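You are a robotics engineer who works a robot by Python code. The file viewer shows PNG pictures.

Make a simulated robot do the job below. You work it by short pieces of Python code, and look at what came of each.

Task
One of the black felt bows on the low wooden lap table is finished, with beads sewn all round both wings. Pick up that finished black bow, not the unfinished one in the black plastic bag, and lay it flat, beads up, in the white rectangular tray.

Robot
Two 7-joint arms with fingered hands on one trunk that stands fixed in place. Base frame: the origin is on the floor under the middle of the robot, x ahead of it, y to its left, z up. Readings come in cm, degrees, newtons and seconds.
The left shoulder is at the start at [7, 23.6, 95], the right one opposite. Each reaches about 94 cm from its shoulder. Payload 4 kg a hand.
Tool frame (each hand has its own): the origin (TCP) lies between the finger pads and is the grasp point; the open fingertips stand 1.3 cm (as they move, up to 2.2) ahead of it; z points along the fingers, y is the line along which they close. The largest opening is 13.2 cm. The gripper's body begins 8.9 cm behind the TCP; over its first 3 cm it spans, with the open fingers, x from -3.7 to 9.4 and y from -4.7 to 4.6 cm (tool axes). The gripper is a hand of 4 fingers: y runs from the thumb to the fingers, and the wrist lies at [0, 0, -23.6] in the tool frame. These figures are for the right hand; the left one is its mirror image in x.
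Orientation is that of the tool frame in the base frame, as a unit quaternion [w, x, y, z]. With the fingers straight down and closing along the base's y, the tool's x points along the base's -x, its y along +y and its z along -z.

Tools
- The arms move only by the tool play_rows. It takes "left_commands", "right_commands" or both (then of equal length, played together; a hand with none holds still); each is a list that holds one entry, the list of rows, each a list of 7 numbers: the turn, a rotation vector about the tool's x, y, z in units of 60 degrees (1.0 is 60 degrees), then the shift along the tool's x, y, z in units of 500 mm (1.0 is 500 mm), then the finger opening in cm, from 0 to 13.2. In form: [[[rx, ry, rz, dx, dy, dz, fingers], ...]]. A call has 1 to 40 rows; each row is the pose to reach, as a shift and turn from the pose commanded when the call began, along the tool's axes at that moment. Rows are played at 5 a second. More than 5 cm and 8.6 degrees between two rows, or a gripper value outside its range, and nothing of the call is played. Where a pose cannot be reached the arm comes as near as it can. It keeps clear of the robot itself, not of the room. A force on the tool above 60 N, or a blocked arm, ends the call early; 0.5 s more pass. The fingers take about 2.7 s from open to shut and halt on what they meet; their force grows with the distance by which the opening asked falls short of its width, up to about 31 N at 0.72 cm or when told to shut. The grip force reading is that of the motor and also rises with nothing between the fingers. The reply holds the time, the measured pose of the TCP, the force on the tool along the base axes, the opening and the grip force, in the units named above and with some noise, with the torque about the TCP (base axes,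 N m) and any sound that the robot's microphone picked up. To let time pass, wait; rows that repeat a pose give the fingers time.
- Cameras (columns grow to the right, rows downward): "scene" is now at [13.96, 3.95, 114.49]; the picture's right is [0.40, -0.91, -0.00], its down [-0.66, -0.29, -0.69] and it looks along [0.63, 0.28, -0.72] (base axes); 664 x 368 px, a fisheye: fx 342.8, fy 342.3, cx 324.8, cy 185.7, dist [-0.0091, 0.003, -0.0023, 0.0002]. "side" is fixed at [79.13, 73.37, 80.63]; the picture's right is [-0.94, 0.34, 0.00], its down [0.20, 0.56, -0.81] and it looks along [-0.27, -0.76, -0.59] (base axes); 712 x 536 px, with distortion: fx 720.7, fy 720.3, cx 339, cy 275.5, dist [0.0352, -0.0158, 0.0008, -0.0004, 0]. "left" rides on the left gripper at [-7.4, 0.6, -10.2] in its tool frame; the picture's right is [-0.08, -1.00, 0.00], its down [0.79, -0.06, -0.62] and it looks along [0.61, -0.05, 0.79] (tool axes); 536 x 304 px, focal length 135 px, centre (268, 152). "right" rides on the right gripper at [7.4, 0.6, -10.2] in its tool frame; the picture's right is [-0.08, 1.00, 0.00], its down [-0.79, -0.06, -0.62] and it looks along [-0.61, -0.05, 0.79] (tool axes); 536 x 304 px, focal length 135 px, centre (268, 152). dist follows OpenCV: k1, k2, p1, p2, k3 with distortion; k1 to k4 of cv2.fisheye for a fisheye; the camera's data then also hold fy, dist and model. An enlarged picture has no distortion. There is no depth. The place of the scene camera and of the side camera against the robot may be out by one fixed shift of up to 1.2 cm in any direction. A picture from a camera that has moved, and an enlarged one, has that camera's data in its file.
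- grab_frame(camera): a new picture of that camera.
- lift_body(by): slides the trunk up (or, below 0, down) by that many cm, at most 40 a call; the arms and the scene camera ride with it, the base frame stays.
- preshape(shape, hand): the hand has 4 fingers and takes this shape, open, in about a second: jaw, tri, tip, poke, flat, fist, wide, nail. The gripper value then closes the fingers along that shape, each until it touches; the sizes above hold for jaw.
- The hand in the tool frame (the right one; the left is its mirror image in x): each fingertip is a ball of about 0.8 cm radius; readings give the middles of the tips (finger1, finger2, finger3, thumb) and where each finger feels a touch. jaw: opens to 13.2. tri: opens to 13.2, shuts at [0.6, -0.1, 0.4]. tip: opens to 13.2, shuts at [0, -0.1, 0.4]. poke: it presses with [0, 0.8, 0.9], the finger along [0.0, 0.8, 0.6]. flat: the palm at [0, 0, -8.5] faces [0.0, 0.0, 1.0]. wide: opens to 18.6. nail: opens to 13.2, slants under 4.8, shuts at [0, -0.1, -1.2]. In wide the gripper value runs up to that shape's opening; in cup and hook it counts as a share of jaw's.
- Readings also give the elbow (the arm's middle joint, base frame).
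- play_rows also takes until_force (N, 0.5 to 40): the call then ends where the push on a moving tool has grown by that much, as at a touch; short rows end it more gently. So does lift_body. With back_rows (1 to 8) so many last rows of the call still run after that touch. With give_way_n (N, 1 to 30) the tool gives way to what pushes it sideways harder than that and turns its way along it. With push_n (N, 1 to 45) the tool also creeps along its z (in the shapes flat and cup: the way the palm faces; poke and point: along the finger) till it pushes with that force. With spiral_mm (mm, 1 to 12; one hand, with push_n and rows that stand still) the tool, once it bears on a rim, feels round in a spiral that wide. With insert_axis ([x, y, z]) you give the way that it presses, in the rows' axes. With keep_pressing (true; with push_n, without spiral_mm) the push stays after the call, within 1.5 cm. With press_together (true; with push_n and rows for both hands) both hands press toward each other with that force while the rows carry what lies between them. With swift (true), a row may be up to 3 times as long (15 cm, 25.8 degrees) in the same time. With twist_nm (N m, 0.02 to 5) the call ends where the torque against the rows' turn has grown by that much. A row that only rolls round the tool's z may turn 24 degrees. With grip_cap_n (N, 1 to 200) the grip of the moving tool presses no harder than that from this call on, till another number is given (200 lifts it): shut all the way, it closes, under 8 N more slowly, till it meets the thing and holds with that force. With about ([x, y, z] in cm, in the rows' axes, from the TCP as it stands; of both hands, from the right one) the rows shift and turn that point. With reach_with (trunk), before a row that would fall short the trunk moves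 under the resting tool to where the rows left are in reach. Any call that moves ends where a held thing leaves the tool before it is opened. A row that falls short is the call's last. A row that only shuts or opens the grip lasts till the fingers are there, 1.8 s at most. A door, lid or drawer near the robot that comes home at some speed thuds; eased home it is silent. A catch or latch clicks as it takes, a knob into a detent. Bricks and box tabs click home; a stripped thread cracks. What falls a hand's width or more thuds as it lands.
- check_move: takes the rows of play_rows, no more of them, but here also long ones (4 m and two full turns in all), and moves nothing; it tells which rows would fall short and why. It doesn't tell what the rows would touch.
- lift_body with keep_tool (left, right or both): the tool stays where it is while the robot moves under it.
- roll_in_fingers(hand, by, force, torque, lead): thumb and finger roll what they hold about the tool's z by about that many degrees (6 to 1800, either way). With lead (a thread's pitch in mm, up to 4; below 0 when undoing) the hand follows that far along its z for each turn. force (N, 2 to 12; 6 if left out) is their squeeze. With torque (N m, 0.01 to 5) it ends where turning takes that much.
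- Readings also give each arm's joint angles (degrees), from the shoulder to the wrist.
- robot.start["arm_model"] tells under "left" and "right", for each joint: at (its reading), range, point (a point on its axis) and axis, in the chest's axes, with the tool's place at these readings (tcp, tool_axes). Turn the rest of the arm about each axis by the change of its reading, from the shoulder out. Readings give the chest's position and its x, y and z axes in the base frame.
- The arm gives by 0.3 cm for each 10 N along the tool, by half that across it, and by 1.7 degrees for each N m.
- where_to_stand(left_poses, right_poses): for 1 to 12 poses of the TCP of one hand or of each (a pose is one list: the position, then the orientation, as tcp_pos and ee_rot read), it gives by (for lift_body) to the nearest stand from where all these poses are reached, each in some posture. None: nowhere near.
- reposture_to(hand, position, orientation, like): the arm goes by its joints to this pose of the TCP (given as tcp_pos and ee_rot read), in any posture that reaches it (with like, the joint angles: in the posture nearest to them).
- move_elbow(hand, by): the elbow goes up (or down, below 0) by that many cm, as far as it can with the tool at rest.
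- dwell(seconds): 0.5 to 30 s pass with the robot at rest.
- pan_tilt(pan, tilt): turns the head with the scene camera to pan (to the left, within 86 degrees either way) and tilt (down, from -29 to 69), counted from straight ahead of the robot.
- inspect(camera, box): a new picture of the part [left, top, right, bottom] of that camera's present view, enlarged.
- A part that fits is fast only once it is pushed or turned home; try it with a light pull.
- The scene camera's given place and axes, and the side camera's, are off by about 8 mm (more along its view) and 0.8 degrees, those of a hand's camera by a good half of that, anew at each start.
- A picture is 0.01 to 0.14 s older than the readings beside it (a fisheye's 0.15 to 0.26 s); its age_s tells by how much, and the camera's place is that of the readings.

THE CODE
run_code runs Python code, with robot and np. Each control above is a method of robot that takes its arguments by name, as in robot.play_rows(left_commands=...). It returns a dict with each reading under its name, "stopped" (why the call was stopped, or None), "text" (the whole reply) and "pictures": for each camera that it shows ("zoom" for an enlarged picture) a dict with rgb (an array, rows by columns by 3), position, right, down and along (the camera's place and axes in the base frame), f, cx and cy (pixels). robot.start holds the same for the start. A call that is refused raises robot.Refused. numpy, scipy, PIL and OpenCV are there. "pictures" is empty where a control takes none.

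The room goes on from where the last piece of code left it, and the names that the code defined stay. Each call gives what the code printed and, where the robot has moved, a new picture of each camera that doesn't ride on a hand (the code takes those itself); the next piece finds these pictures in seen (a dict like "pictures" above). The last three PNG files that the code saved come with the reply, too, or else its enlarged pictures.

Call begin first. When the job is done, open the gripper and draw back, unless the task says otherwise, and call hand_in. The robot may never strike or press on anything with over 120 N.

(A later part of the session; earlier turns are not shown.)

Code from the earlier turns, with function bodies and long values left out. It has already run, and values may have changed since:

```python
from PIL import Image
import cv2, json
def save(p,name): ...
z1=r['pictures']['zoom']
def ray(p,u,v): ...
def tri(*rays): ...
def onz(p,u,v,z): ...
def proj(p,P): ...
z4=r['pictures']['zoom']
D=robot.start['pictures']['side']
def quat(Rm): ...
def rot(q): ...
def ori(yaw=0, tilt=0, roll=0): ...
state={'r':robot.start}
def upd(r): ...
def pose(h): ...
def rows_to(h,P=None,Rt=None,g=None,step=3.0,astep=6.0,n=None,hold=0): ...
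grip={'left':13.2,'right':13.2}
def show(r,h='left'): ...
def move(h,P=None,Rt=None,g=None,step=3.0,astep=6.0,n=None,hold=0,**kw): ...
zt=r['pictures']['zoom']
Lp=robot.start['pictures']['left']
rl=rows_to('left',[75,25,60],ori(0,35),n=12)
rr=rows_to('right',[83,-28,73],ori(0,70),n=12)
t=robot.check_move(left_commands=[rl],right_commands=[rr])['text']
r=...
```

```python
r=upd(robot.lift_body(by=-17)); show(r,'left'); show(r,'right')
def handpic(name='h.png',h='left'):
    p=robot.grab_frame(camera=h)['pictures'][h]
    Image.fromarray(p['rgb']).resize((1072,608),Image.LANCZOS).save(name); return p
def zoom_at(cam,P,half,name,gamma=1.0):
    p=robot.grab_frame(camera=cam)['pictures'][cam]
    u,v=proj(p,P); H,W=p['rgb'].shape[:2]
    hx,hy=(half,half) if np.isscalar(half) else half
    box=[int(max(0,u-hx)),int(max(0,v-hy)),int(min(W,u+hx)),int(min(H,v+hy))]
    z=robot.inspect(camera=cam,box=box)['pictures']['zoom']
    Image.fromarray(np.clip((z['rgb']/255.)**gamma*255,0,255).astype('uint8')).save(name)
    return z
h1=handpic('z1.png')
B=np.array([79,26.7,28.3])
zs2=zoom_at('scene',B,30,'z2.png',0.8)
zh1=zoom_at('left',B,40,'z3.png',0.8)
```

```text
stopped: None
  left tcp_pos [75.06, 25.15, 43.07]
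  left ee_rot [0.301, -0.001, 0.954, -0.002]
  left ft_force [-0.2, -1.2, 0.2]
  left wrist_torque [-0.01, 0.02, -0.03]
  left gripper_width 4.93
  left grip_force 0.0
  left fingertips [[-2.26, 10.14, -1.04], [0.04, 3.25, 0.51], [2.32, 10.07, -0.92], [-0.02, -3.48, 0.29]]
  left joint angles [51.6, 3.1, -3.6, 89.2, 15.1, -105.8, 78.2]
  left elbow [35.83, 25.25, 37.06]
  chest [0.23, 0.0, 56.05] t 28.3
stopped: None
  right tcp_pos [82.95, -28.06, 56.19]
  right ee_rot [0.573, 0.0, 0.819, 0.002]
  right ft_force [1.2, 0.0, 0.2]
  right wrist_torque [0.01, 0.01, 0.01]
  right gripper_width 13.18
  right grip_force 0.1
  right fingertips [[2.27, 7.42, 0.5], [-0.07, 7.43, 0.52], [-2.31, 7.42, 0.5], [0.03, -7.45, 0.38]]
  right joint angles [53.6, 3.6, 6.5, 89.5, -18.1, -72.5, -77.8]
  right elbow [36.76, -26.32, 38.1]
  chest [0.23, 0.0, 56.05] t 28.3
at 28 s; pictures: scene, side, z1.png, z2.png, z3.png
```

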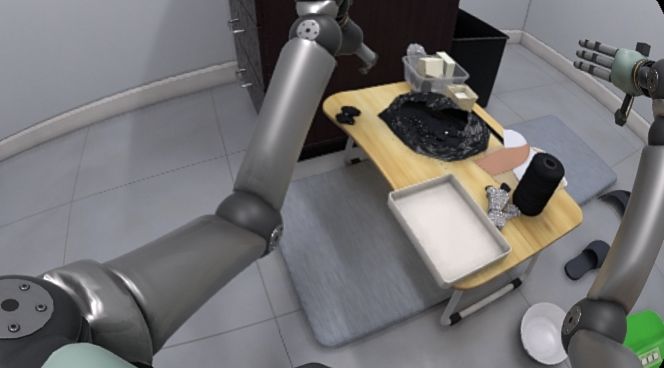

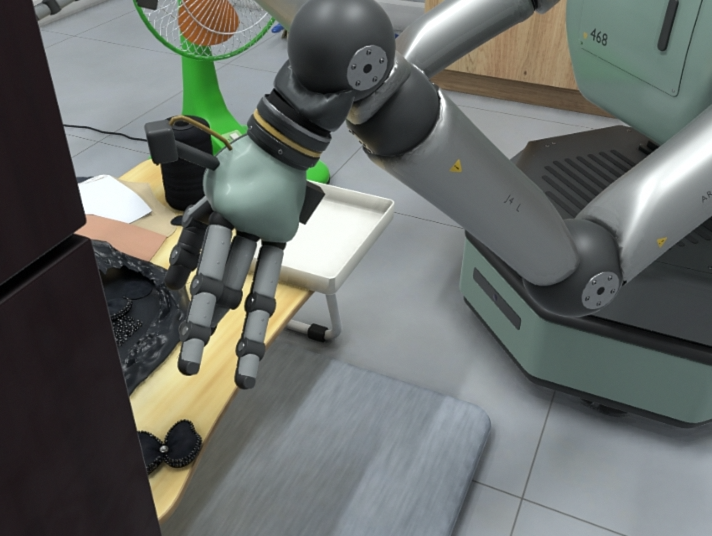

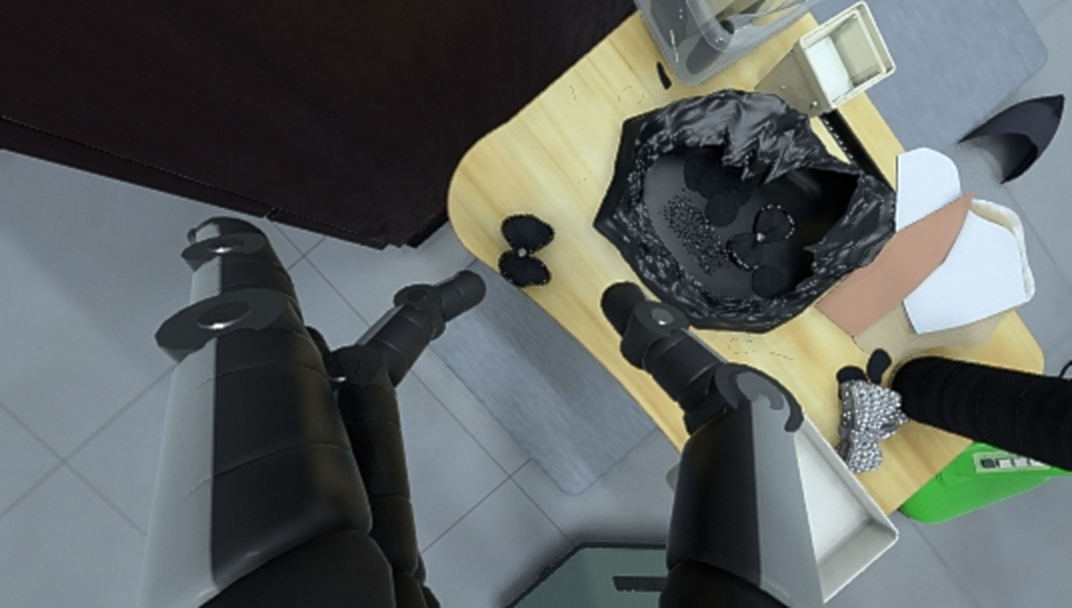

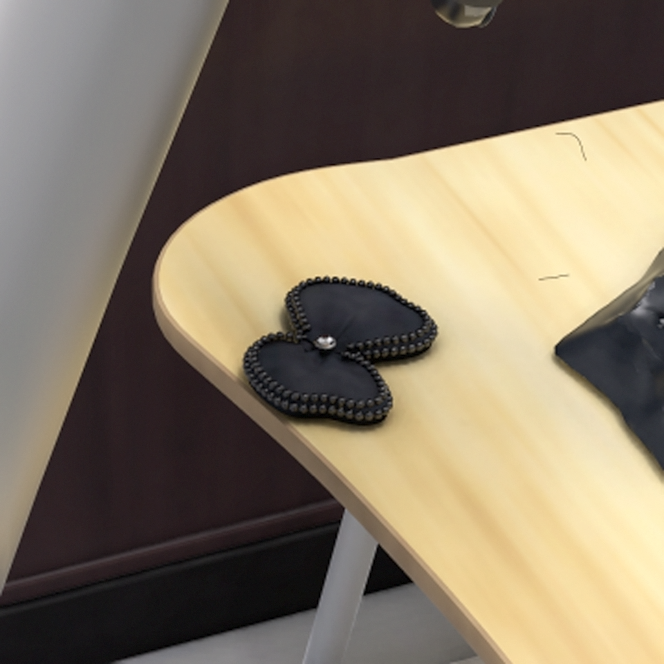

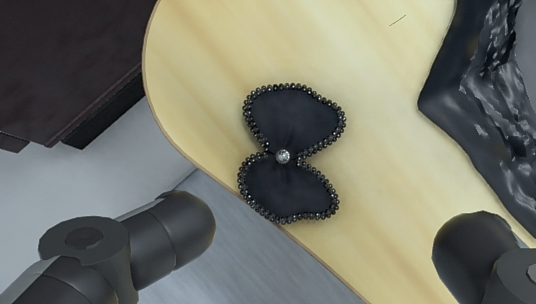

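```python
print(tri(ray(zh1,283,156),ray(zs2,326,342),ray(z1,324,298),ray(z4,302,330)))
for t in (15,18,20,22):
    rows=rows_to('left',[78.8,27,35],ori(0,t),n=8)+rows_to('left',[79,27,28],ori(0,t),n=1)
    print(t,robot.check_move(left_commands=[rows])['text'])
```

```text
(array([78.93, 26.56, 28.48]), [np.float64(0.5441767630572734), np.float64(0.31951457826097074), np.float64(0.29911429773043524), np.float64(0.38711705964569887)])
15 every row is in reach
left fingertips at the last pose, as now bent (base frame): [[80.9, 37.1, 29.6], [79.1, 30.2, 27.5], [76.5, 37.1, 28.4], [79.0, 23.5, 27.7]]
18 every row is in reach
left fingertips at the last pose, as now bent (base frame): [[80.8, 37.1, 29.7], [79.1, 30.2, 27.5], [76.5, 37.1, 28.3], [79.0, 23.5, 27.7]]
20 every row is in reach
left fingertips at the last pose, as now bent (base frame): [[80.8, 37.1, 29.7], [79.1, 30.2, 27.5], [76.5, 37.1, 28.2], [79.0, 23.5, 27.7]]
22 every row is in reach
left fingertips at the last pose, as now bent (base frame): [[80.7, 37.1, 29.8], [79.1, 30.2, 27.5], [76.5, 37.1, 28.1], [79.1, 23.5, 27.7]]
at 28 s; pictures: scene, side
```

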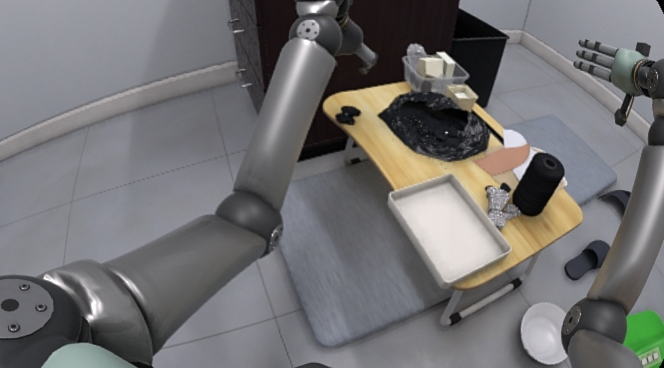

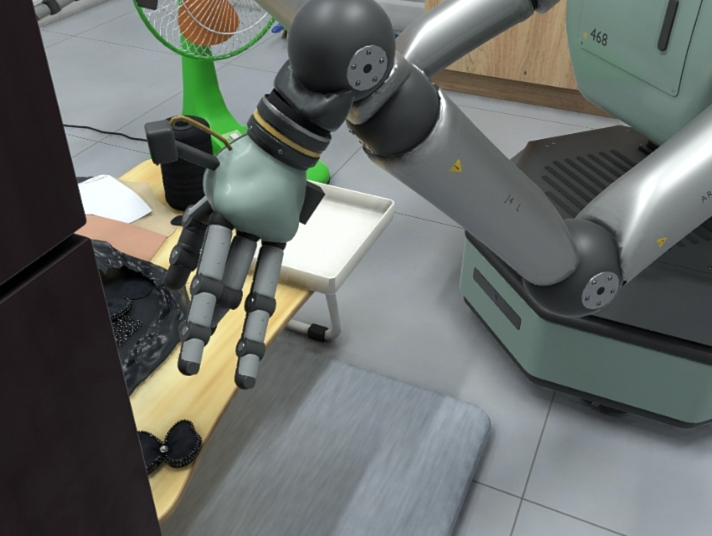

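```python
r=move('left',[78.5,26.8,35],ori(0,18),step=1.5,astep=3,hold=2); show(r)
zh2=zoom_at('left',B,(60,34),'z1.png',0.8)
zs3=zoom_at('scene',B+[0,0,3],35,'z2.png',0.8)
zd3=zoom_at('side',B+[0,0,3],(100,75),'z3.png',0.8)
```

```text
stopped: None
  left tcp_pos [78.45, 26.76, 34.95]
  left ee_rot [0.156, 0.001, 0.988, 0.001]
  left ft_force [0.4, 0.8, -0.3]
  left wrist_torque [-0.02, -0.06, -0.02]
  left gripper_width 4.93
  left grip_force 0.0
  left fingertips [[-2.26, 10.14, -1.04], [0.04, 3.25, 0.51], [2.32, 10.07, -0.92], [-0.02, -3.48, 0.29]]
  left joint angles [60.7, 2.5, -1.8, 60.6, 13.2, -103.4, 76.6]
  left elbow [38.58, 25.06, 41.68]
  chest [0.24, 0.01, 56.04] t 30.0
at 30 s; pictures: scene, side, z1.png, z2.png, z3.png
```

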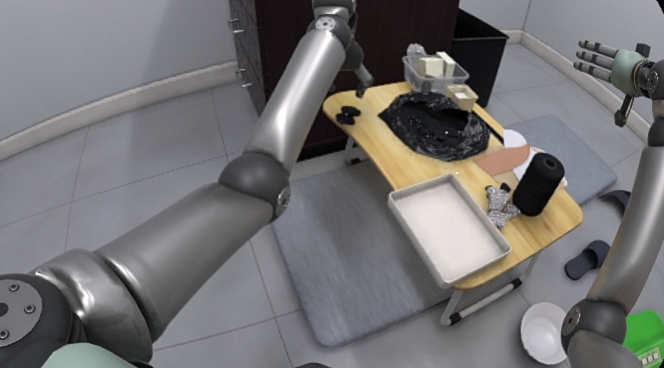

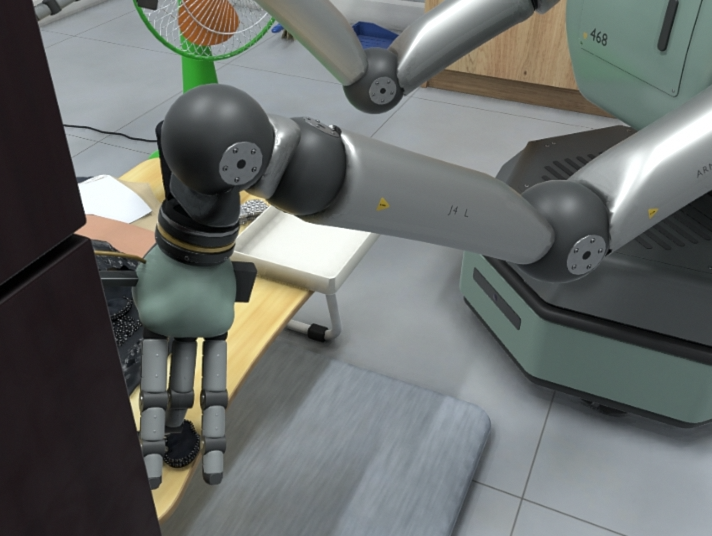

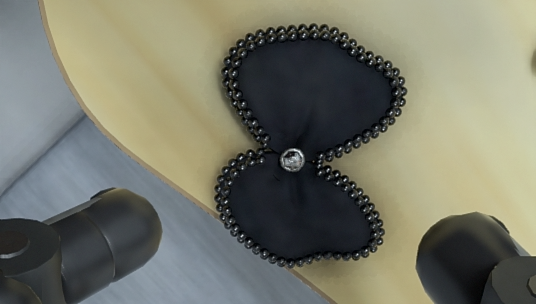

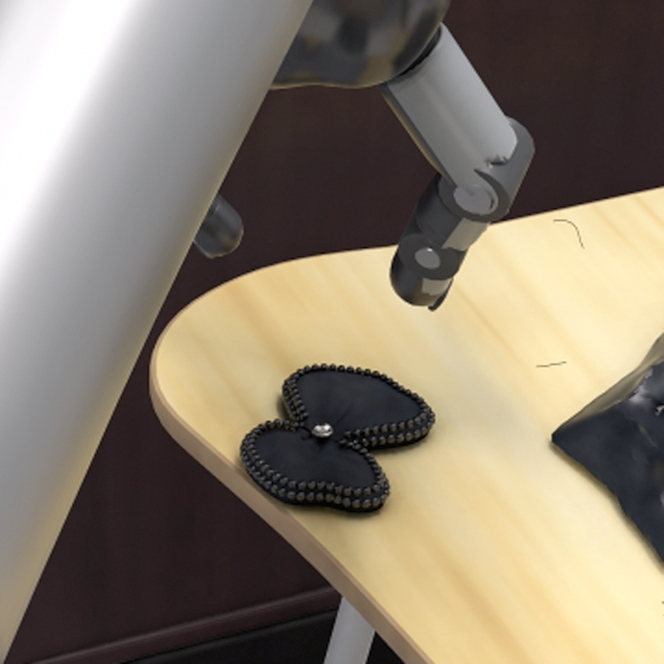

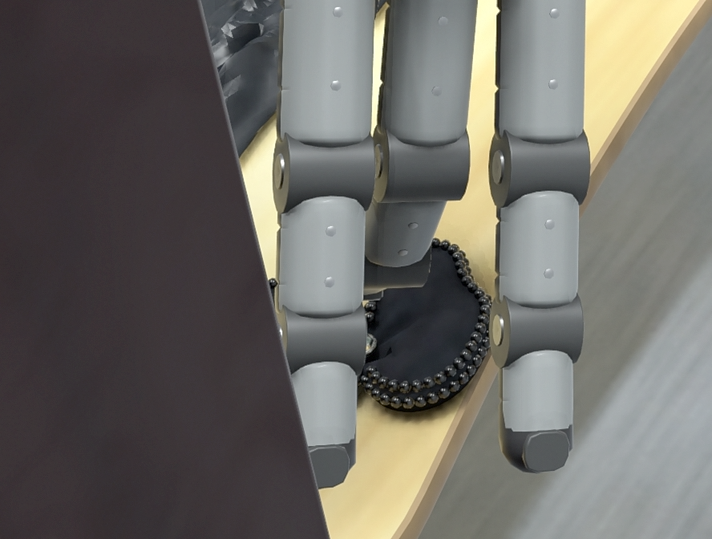

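```python
def tips(h='left'):
    p,Rm=pose(h); return p+Rm.apply(np.array(state['r'][h+'_fingertips'],float))
T=tips(); print(T)
from PIL import ImageDraw
def overlay(z,name,pts,scale=1,rad=0.8,gamma=0.8):
    im=Image.fromarray(np.clip((z['rgb']/255.)**gamma*255,0,255).astype('uint8'))
    im=im.resize((im.width*scale,im.height*scale),Image.LANCZOS); d=ImageDraw.Draw(im)
    for P in pts:
        u,v=(proj(z,P)+0.5)*scale-0.5; rr=rad*z['f']/((P-z['position'])@z['along'])*scale
        d.ellipse([u-rr,v-rr,u+rr,v+rr],outline=(255,0,0)); d.ellipse([u-1,v-1,u+1,v+1],fill=(255,0,0))
    im.save(name)
overlay(zh2,'z1.png',T,2); overlay(zs3,'z2.png',T); overlay(zd3,'z3.png',T)
print('gem',tri(ray(zh1,283,156),ray(zh2,293,159)), tri(ray(zh1,283,156),ray(zh2,293,159),ray(zs3,322,430)))
for n,uv in dict(gem=(293,159),ln=(265,151),rn=(318,163),a=(222,70),b=(405,95),c=(290,25),d=(216,205),e=(384,235),f=(290,267)).items():
    print(n,onz(zh2,*uv,28.1))
print('bag tip',tri(ray(zh1,418,105),ray(zs3,552,438),ray(z4,473,333)))
print('thread',tri(ray(zh1,388,26),ray(zs3,537,366),ray(z4,464,259)))
```

```text
[[80.3  36.89 36.66]
 [78.57 30.01 34.46]
 [75.98 36.83 35.13]
 [78.55 23.28 34.67]]
gem (array([78.9 , 26.02, 28.39]), [np.float64(0.0010685274920951785), np.float64(0.0010685274920843827)]) (array([78.81, 26.28, 28.43]), [np.float64(0.27708679757755555), np.float64(0.27630675795067006), np.float64(0.5531563362661619)])
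gem [78.85 26.   28.1 ]
ln [79.04 26.89 28.1 ]
rn [78.78 25.21 28.1 ]
a [81.34 28.33 28.1 ]
b [81.02 22.78 28.1 ]
c [82.73 26.42 28.1 ]
d [77.21 28.34 28.1 ]
e [76.57 22.81 28.1 ]
f [75.26 25.8  28.1 ]
bag tip (array([81.81, 19.65, 28.4 ]), [np.float64(0.5974961461041536), np.float64(0.38214990660025017), np.float64(0.32933565238971263)])
thread (array([85.81, 21.47, 28.25]), [np.float64(0.5600208063508515), np.float64(0.3534291230881221), np.float64(0.3272541545569482)])
at 30 s; pictures: z1.png, z2.png, z3.png
```

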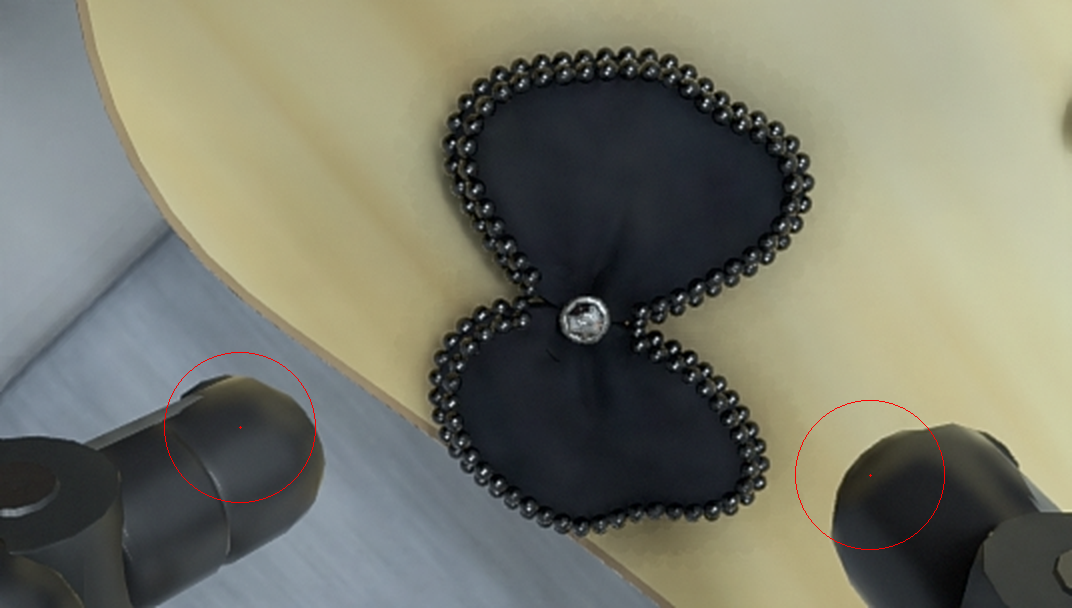

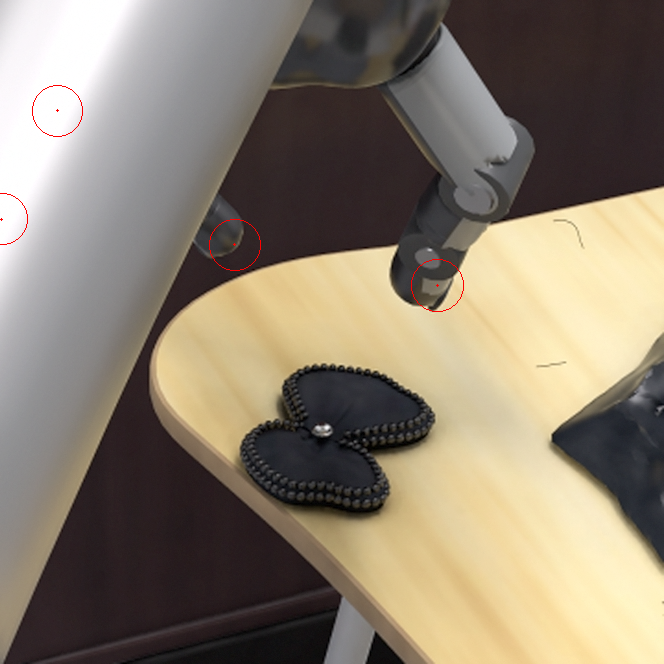

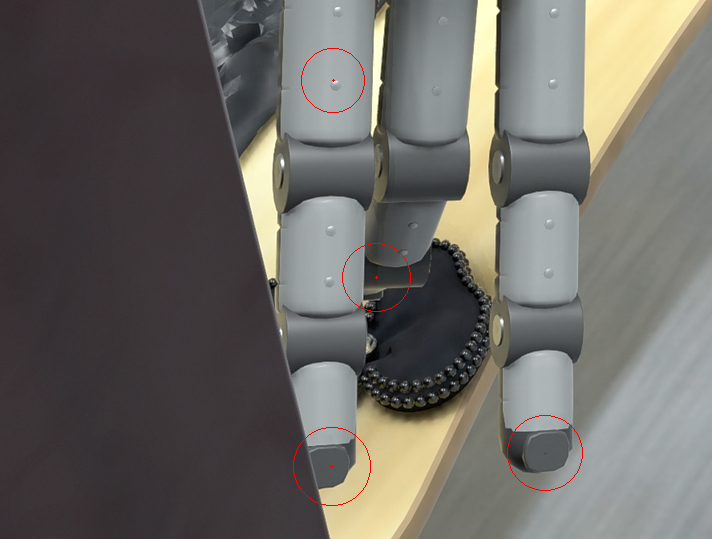

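```python
def corrected(z):
    # correct hand camera: shift in its own axes so that tips match
    q=dict(z); q['position']=z['position']-0.27*z['right']-0.28*z['down']; return q
def topdown(z,c,zh,half=6,s=60):
    n=int(2*half*s); ii,jj=np.mgrid[0:n,0:n]
    X=c[0]+half-ii/s; Y=c[1]+half-jj/s
    d=np.stack([X,Y,np.full_like(X,zh)],-1)-z['position']
    u=z['cx']+z['f']*(d@z['right'])/(d@z['along']); v=z['cy']+z['f']*(d@z['down'])/(d@z['along'])
    return cv2.remap(z['rgb'],u.astype('f4'),v.astype('f4'),cv2.INTER_CUBIC),X,Y
c=[79,26.3]
im,X,Y=topdown(corrected(zh2),c,28.1)
from scipy import ndimage as ni
g=im.astype(float).mean(-1)
m=(g<75)&(g>3)
m=ni.binary_fill_holes(ni.binary_closing(m,iterations=4)); m=ni.binary_opening(m,iterations=3)
lab,nn=ni.label(m); m=lab==lab[330,360]
print('centroid',X[m].mean(),Y[m].mean(),'ext',X[m].min(),X[m].max(),Y[m].min(),Y[m].max())
dist=ni.distance_transform_edt(~m)/60
G=np.array([X[m].mean(),Y[m].mean()])
seats=[]
for sgn in (1,-1):
    ok=(dist>=0.8)&(sgn*(Y-G[1])>0)
    dd=np.where(ok,np.hypot(X-G[0],Y-G[1]),99); i=np.unravel_index(dd.argmin(),dd.shape); seats.append([X[i],Y[i]])
seats=np.array(seats); print(seats, seats.mean(0), np.linalg.norm(seats[0]-seats[1]), np.degrees(np.arctan2(-(seats[0]-seats[1])[0],(seats[0]-seats[1])[1])))
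I=Image.fromarray(im); d=ImageDraw.Draw(I)
def px(P): return ((c[1]+6-P[1])*60,(c[0]+6-P[0])*60)
for s_ in seats:
    u,v=px(s_); d.ellipse([u-48,v-48,u+48,v+48],outline=(255,0,0))
u,v=px(G); d.ellipse([u-3,v-3,u+3,v+3],fill=(0,255,0))
I.save('z1.png')
```

```text
centroid 79.30186853675148 25.99919246336671 ext 75.43333333333334 83.06666666666666 23.066666666666663 28.716666666666665
[[79.67 28.78]
 [79.07 23.68]] [79.37 26.23] 5.135172830587109 -6.709836807757026
at 30 s; pictures: z1.png
```

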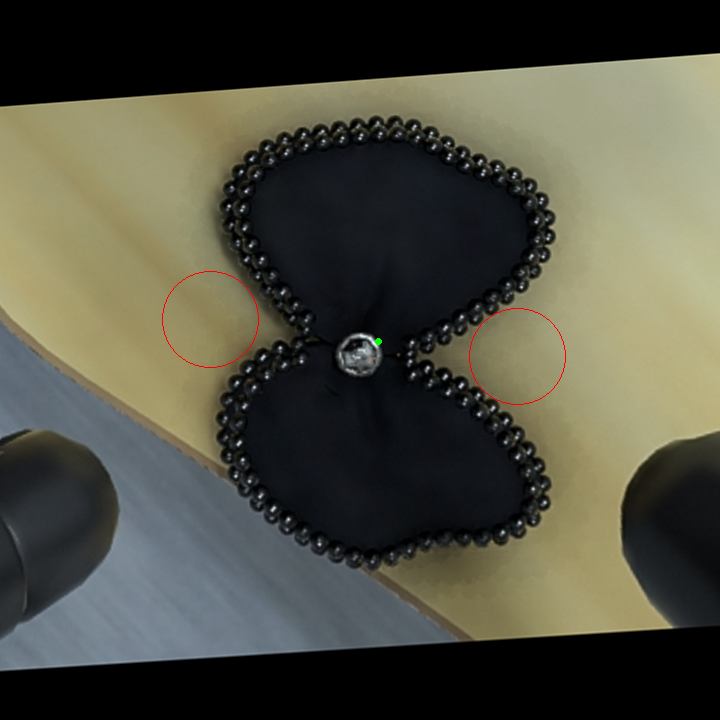

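```python
RG=ori(-6.7,18)
def tcp_for(mid,Rm): return np.array(mid,float)-Rm.apply([0,-0.1,0.42])
r=move('left',tcp_for([79.35,26.23,30.6],RG),RG,g=6.3,step=0.8,astep=2,hold=3); show(r)
T=tips(); print(T)
zh3=zoom_at('left',B,(85,48),'z1.png',0.8)
zs4=zoom_at('scene',B+[0,0,1],30,'z2.png',0.8)
zd4=zoom_at('side',B+[0,0,1],(80,60),'z3.png',0.8)
```

```text
stopped: None
  left tcp_pos [79.15, 26.23, 30.89]
  left ee_rot [0.153, 0.057, 0.987, -0.006]
  left ft_force [-0.1, 0.2, 0.2]
  left wrist_torque [0.06, -0.01, 0.01]
  left gripper_width 6.21
  left grip_force 0.1
  left fingertips [[-2.26, 10.14, -1.04], [-0.03, 3.91, 0.52], [2.32, 10.07, -0.92], [0.06, -4.07, 0.31]]
  left joint angles [59.0, 1.2, 1.8, 57.1, 10.2, -98.4, 71.4]
  left elbow [38.48, 24.33, 40.93]
  chest [0.24, 0.01, 56.04] t 31.9
[[82.14 36.08 32.62]
 [79.78 30.1  30.43]
 [77.83 36.52 31.12]
 [78.72 22.18 30.55]]
at 32 s; pictures: scene, side, z1.png, z2.png, z3.png
```

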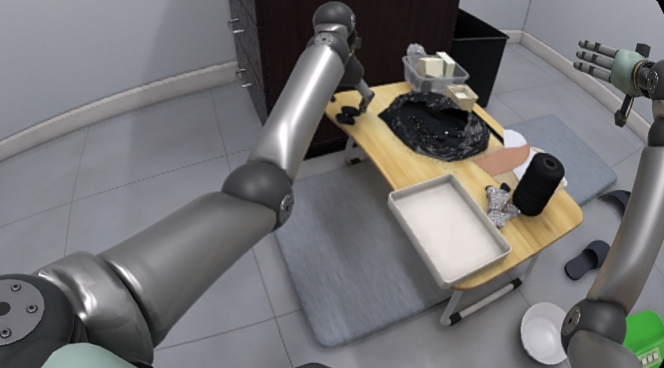

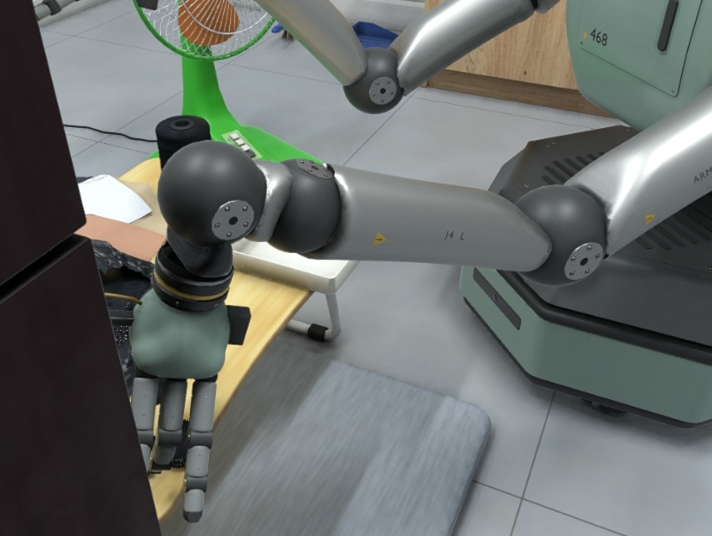

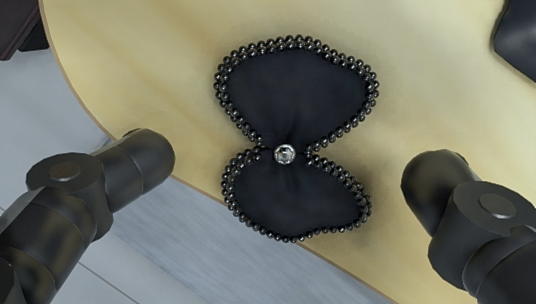

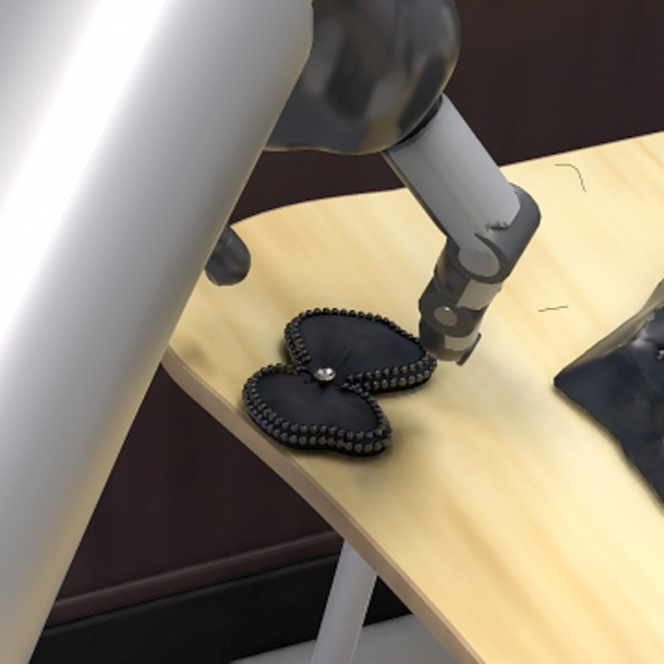

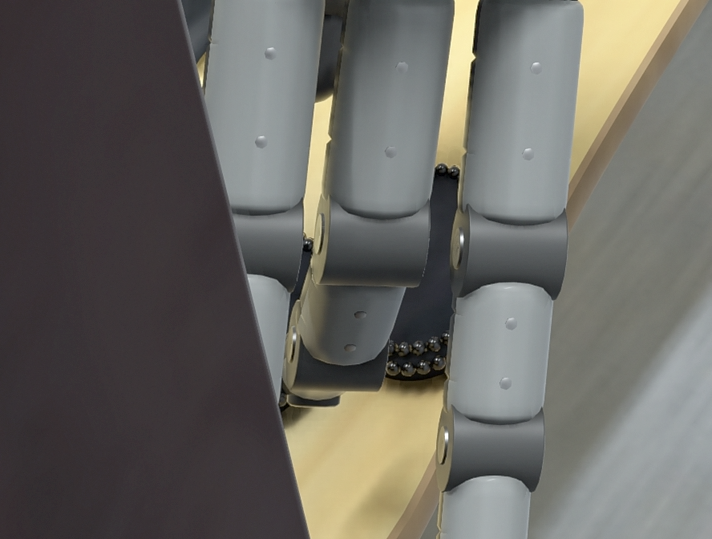

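```python
print('gem',onz(corrected(zh3),285,153,28.4), tri(ray(corrected(zh3),285,153),ray(corrected(zh2),293,159),ray(corrected(zh1),283,156)))
r=move('left',tcp_for([79.35,26.25,29.2],RG),RG,step=0.4,until_force=2.5); show(r); print(r['text'][:200])
if not r['stopped']:
    r=move('left',tcp_for([79.35,26.25,27.4],RG),RG,step=0.12,until_force=2.0); show(r)
print(r['text'][:900])
T=tips(); print(T)
zh4=zoom_at('left',B,(85,48),'z1.png',0.8)
zs5=zoom_at('scene',B+[0,0,1],30,'z2.png',0.8)
```

```text
gem [79.31 26.4  28.4 ] (array([79.18, 26.33, 28.13]), [np.float64(0.07706747585851113), np.float64(0.07164945653402108), np.float64(0.028715216114453233)])
stopped: None
  left tcp_pos [79.38, 26.55, 29.71]
  left ee_rot [0.155, 0.056, 0.986, -0.01]
  left ft_force [0.4, -0.7, 0.4]
  left wrist_torque [0.0, 0.02, 0.01]
  left gripper_width 6.21
  left grip_force 0.0
  left fingertips [[-2.26, 10.14, -1.04], [-0.03, 3.91, 0.52], [2.32, 10.07, -0.92], [0.06, -4.07, 0.31]]
  left joint angles [58.2, 1.0, 2.7, 56.5, 10.2, -96.9, 70.9]
  left elbow [38.16, 24.15, 40.67]
  chest [0.24, 0.01, 56.04] t 33.2
time: 33.2
left_tcp_pos: [79.38, 26.55, 29.71]
left_ee_rot: [0.155, 0.056, 0.986, -0.01]
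left_ft_force: [0.4, -0.7, 0.4]
left_wrist_torque: [0.0, 0.02, 0.01]
left_gripper_width: 6.21
left_grip_force: 
stopped: stopped in row 13 (left hand): the force on the tool changed by as much as was asked; the commanded pose now lies on the row's line, as far along as the tool got
  left tcp_pos [79.09, 26.33, 28.59]
  left ee_rot [0.159, 0.061, 0.985, -0.009]
  left ft_force [-0.4, -0.1, 0.1]
  left wrist_torque [0.04, 0.0, 0.0]
  left gripper_width 6.24
  left grip_force 0.1
  left fingertips [[-2.26, 10.14, -1.04], [-0.03, 3.91, 0.52], [2.32, 10.07, -0.92], [0.06, -4.07, 0.31]]
  left joint angles [56.8, 0.8, 2.7, 57.2, 10.2, -95.7, 70.4]
  left elbow [37.62, 24.26, 39.82]
  chest [0.23, 0.0, 56.04] t 36.4
time: 36.4
left_tcp_pos: [79.09, 26.33, 28.59]
left_ee_rot: [0.159, 0.061, 0.985, -0.009]
left_ft_force: [-0.4, -0.1, 0.1]
left_wrist_torque: [0.04, 0.0, 0.0]
left_gripper_width: 6.24
left_grip_force: 0.1
left_shape: tip
left_fingertips: [[-2.26, 10.14, -1.04], [-0.03, 3.91, 0.52], [2.32, 10.07, -0.92], [0.06, -4.07, 0.31]]
left_touch: [-, [0.6, 4.06, 1.46], -, -]
left_joint angles: [56.8, 0.8, 2.7, 57.2, 10.2, -95.7, 70.4]
left_elbow: [37.62, 24.26, 39.82]
right_tcp_pos: [82.82, -28.07, 56.14]
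right_ee_rot: [0.573, 0.0, 0.819, 0.002]
right_ft_force: [-0.1, 0.2, -0.3]
right_wrist_torque: [0.01, 0.0, 0.01]
right_gripper_width: 13.18
right_grip_force: 0.1
right_shape: jaw
right_fingertips: [[2.27, 7.42, 0.5], [-0.07, 7.43, 0.52], [-2.31, 7.42, 0.5], [0.03, -7.45, 0.38]]
right_joint angles: [53.5, 3.6, 6.6, 89.5, -18.2, -72.5, -77.8]
right_elbow: [36.76, -26.32, 38.1]
left joints allow a tu
[[82.14 36.17 30.31]
 [79.76 30.19 28.11]
 [77.86 36.63 28.75]
 [78.63 22.29 28.27]]
at 36 s; pictures: scene, side, z1.png, z2.png
```

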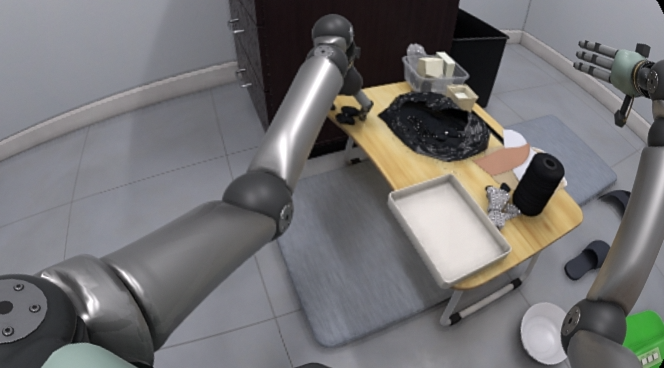

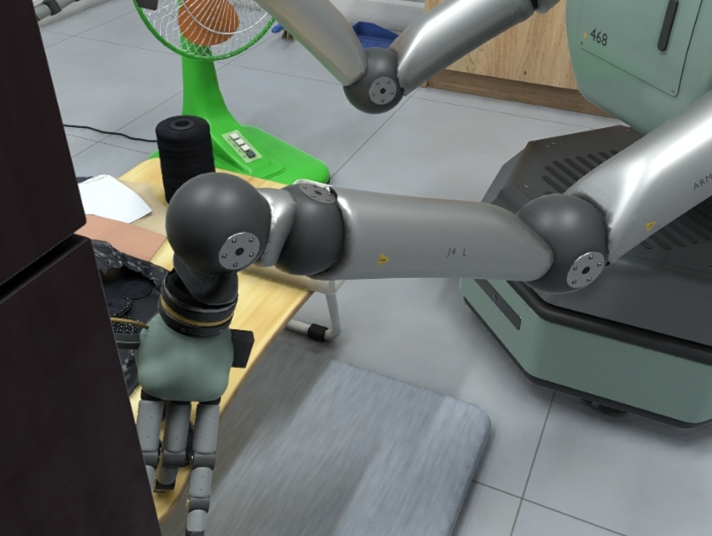

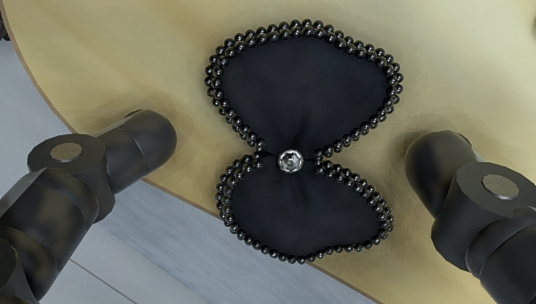

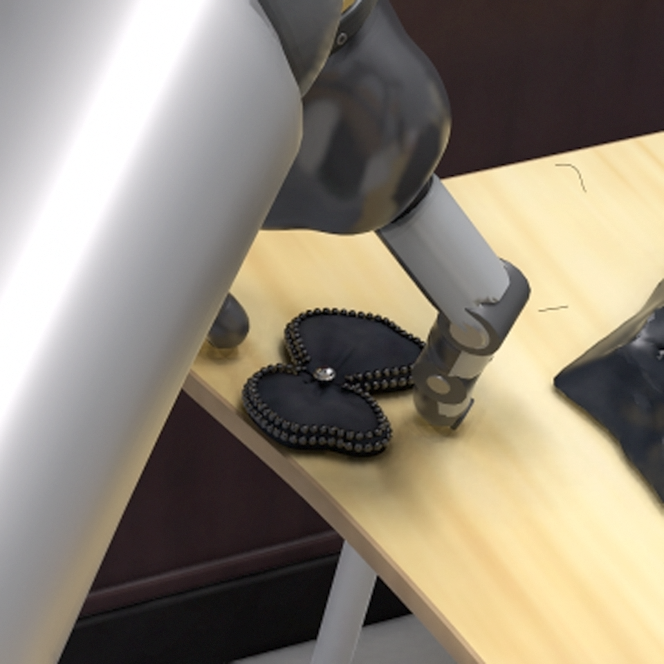

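```python
rows=[[0,0,0,0,0,0,g] for g in (5.8,5.4,5.0,4.6,4.2,3.8,3.4,3.0,2.5,2.0,1.0,0,0,0)]
r=upd(robot.play_rows(left_commands=[rows],grip_cap_n=6)); grip['left']=0
show(r); print(r.get('left_touch'))
T=tips(); print(T)
zh5=zoom_at('left',B,(85,48),'z1.png',0.8)
zs6=zoom_at('scene',B+[0,0,1],30,'z2.png',0.8)
```

```text
stopped: None
  left tcp_pos [79.08, 26.32, 28.63]
  left ee_rot [0.159, 0.061, 0.985, -0.009]
  left ft_force [0.1, 0.2, 2.0]
  left wrist_torque [0.02, 0.04, -0.03]
  left gripper_width 2.09
  left grip_force 5.4
  left fingertips [[-2.32, 8.48, 0.01], [-0.04, 1.18, 0.33], [2.38, 8.87, -0.08], [-0.13, -1.89, 0.22]]
  left joint angles [56.8, 0.8, 2.8, 57.3, 10.2, -95.7, 70.4]
  left elbow [37.62, 24.26, 39.82]
  chest [0.23, 0.0, 56.04] t 40.6
[None, [-0.25, 1.01, 1.2], None, [-0.32, -2.1, 1.16]]
[[82.31 34.46 29.36]
 [79.37 27.47 28.33]
 [77.91 35.4  27.97]
 [79.04 24.42 28.46]]
at 41 s; pictures: scene, side, z1.png, z2.png
```

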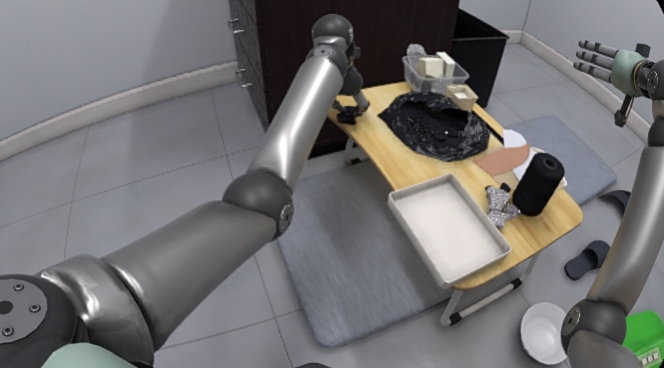

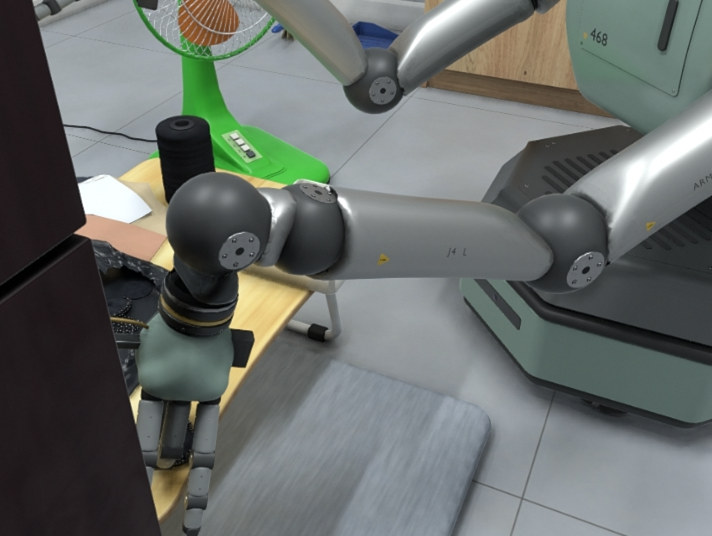

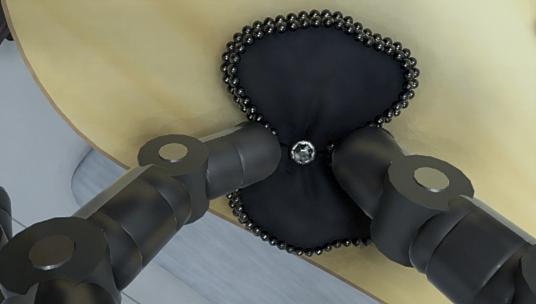

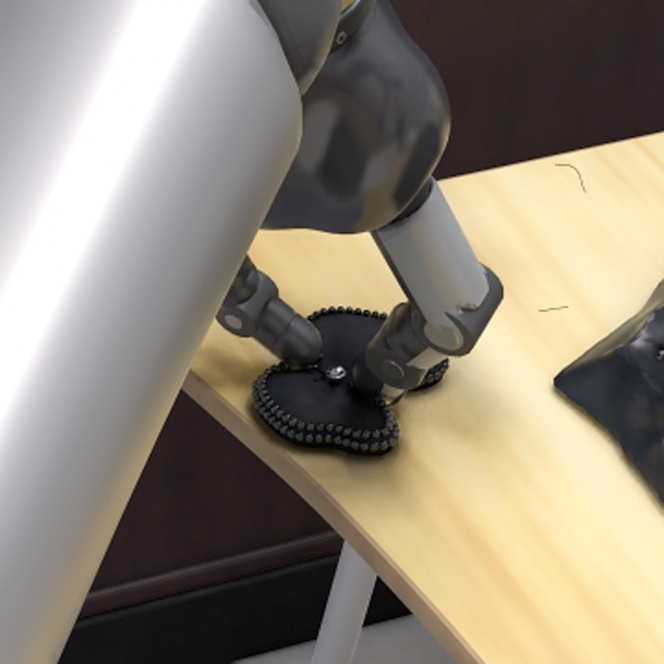

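```python
p,Rm=pose('left'); Pg=p.copy(); Rg=Rm
r=move('left',p+[0,0,1.2],Rm,step=0.2,hold=2); show(r); print(r.get('left_touch'))
zh6=zoom_at('left',B+[0,0,1],(85,48),'z1.png',0.8)
zs7=zoom_at('scene',B+[0,0,1],30,'z2.png',0.8)
```

```text
stopped: stopped in row 4 (left hand): the held thing left the tool; the commanded pose is now the measured one
  left tcp_pos [79.26, 26.28, 28.97]
  left ee_rot [0.159, 0.061, 0.985, -0.009]
  left ft_force [-0.3, 0.7, 2.4]
  left wrist_torque [-0.03, 0.01, -0.02]
  left gripper_width 0.85
  left grip_force 0.1
  left fingertips [[-2.35, 10.12, -1.16], [-0.03, 1.05, 0.45], [2.22, 10.1, -1.16], [0.01, -1.65, 0.33]]
  left joint angles [57.2, 0.8, 2.8, 57.1, 10.2, -96.0, 70.4]
  left elbow [37.64, 24.29, 39.82]
  chest [0.23, 0.0, 56.05] t 41.7
[None, None, None, [-0.55, -1.76, 1.39]]
at 42 s; pictures: scene, side, z1.png, z2.png
```

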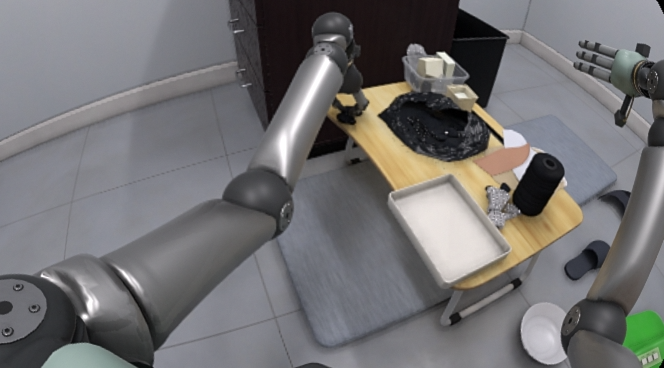

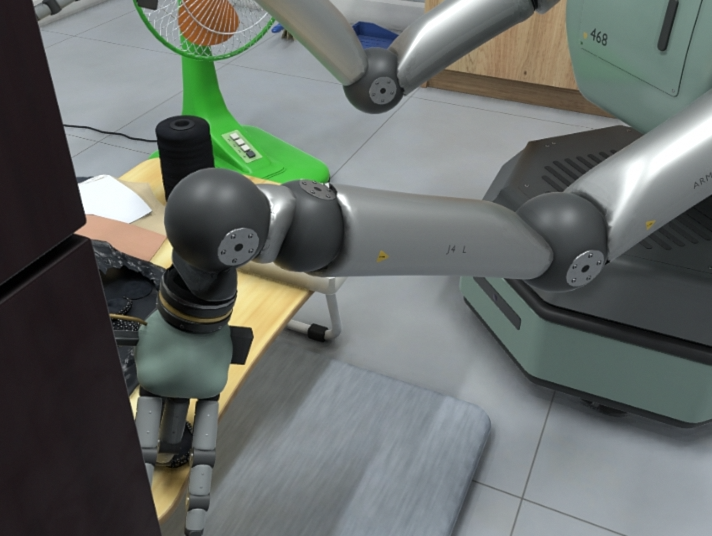

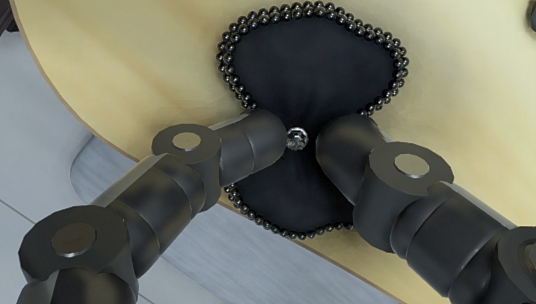

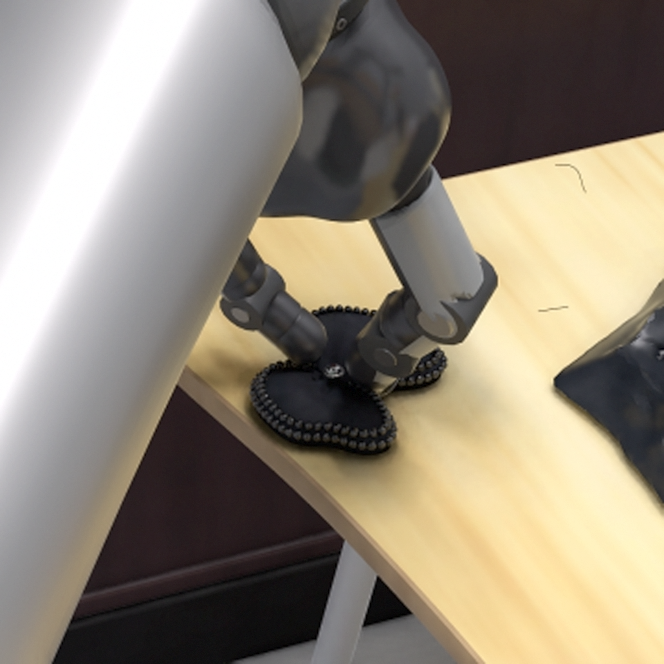

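```python
p,Rm=pose('left')
r=move('left',p+[0,0,1.0],Rm,g=1.3,step=0.25)
p,Rm=pose('left')
r=move('left',p+[0,0,3.5],Rm,step=0.7,hold=1)
r=upd(robot.preshape(shape='nail',hand='left'))
r=move('left',g=4.6,hold=3); show(r)
for t in (6,8,10,12,14):
    rows=rows_to('left',[79.3,26,30],ori(-6.7,t),n=6)+rows_to('left',[79.3,26,27],ori(-6.7,t),n=1)
    print(t,robot.check_move(left_commands=[rows])['text'][:260])
zh7=zoom_at('left',B,(85,48),'z1.png',0.8)
zs8=zoom_at('scene',B+[0,0,2],30,'z2.png',0.8)
```

```text
stopped: None
  left tcp_pos [79.17, 26.47, 33.31]
  left ee_rot [0.159, 0.061, 0.985, -0.009]
  left ft_force [0.4, -0.2, -0.4]
  left wrist_torque [-0.02, 0.01, -0.05]
  left gripper_width 4.75
  left grip_force 0.0
  left fingertips [[-2.19, 10.27, -1.23], [0.01, 3.13, -1.07], [2.29, 10.17, -1.23], [0.02, -3.22, -1.22]]
  left joint angles [60.6, 1.3, 1.8, 57.9, 10.7, -100.4, 70.5]
  left elbow [38.79, 24.52, 41.68]
  chest [0.24, 0.01, 56.04] t 48.5
6 every row is in reach
left fingertips at the last pose, as now bent (base frame): [[82.7, 35.9, 28.5], [79.6, 29.0, 28.2], [78.2, 36.4, 28.0], [78.9, 22.7, 28.3]]
8 every row is in reach
left fingertips at the last pose, as now bent (base frame): [[82.7, 35.9, 28.6], [79.6, 29.0, 28.2], [78.2, 36.4, 27.9], [78.8, 22.7, 28.3]]
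10 every row is in reach
left fingertips at the last pose, as now bent (base frame): [[82.6, 35.9, 28.7], [79.6, 29.1, 28.2], [78.1, 36.4, 27.9], [78.8, 22.7, 28.3]]
12 every row is in reach
left fingertips at the last pose, as now bent (base frame): [[82.6, 35.9, 28.7], [79.5, 29.1, 28.1], [78.1, 36.4, 27.8], [78.8, 22.7, 28.2]]
14 every row is in reach
left fingertips at the last pose, as now bent (base frame): [[82.5, 36.0, 28.8], [79.5, 29.1, 28.1], [78.1, 36.4, 27.7], [78.7, 22.7, 28.2]]
at 49 s; pictures: scene, side, z1.png, z2.png
```

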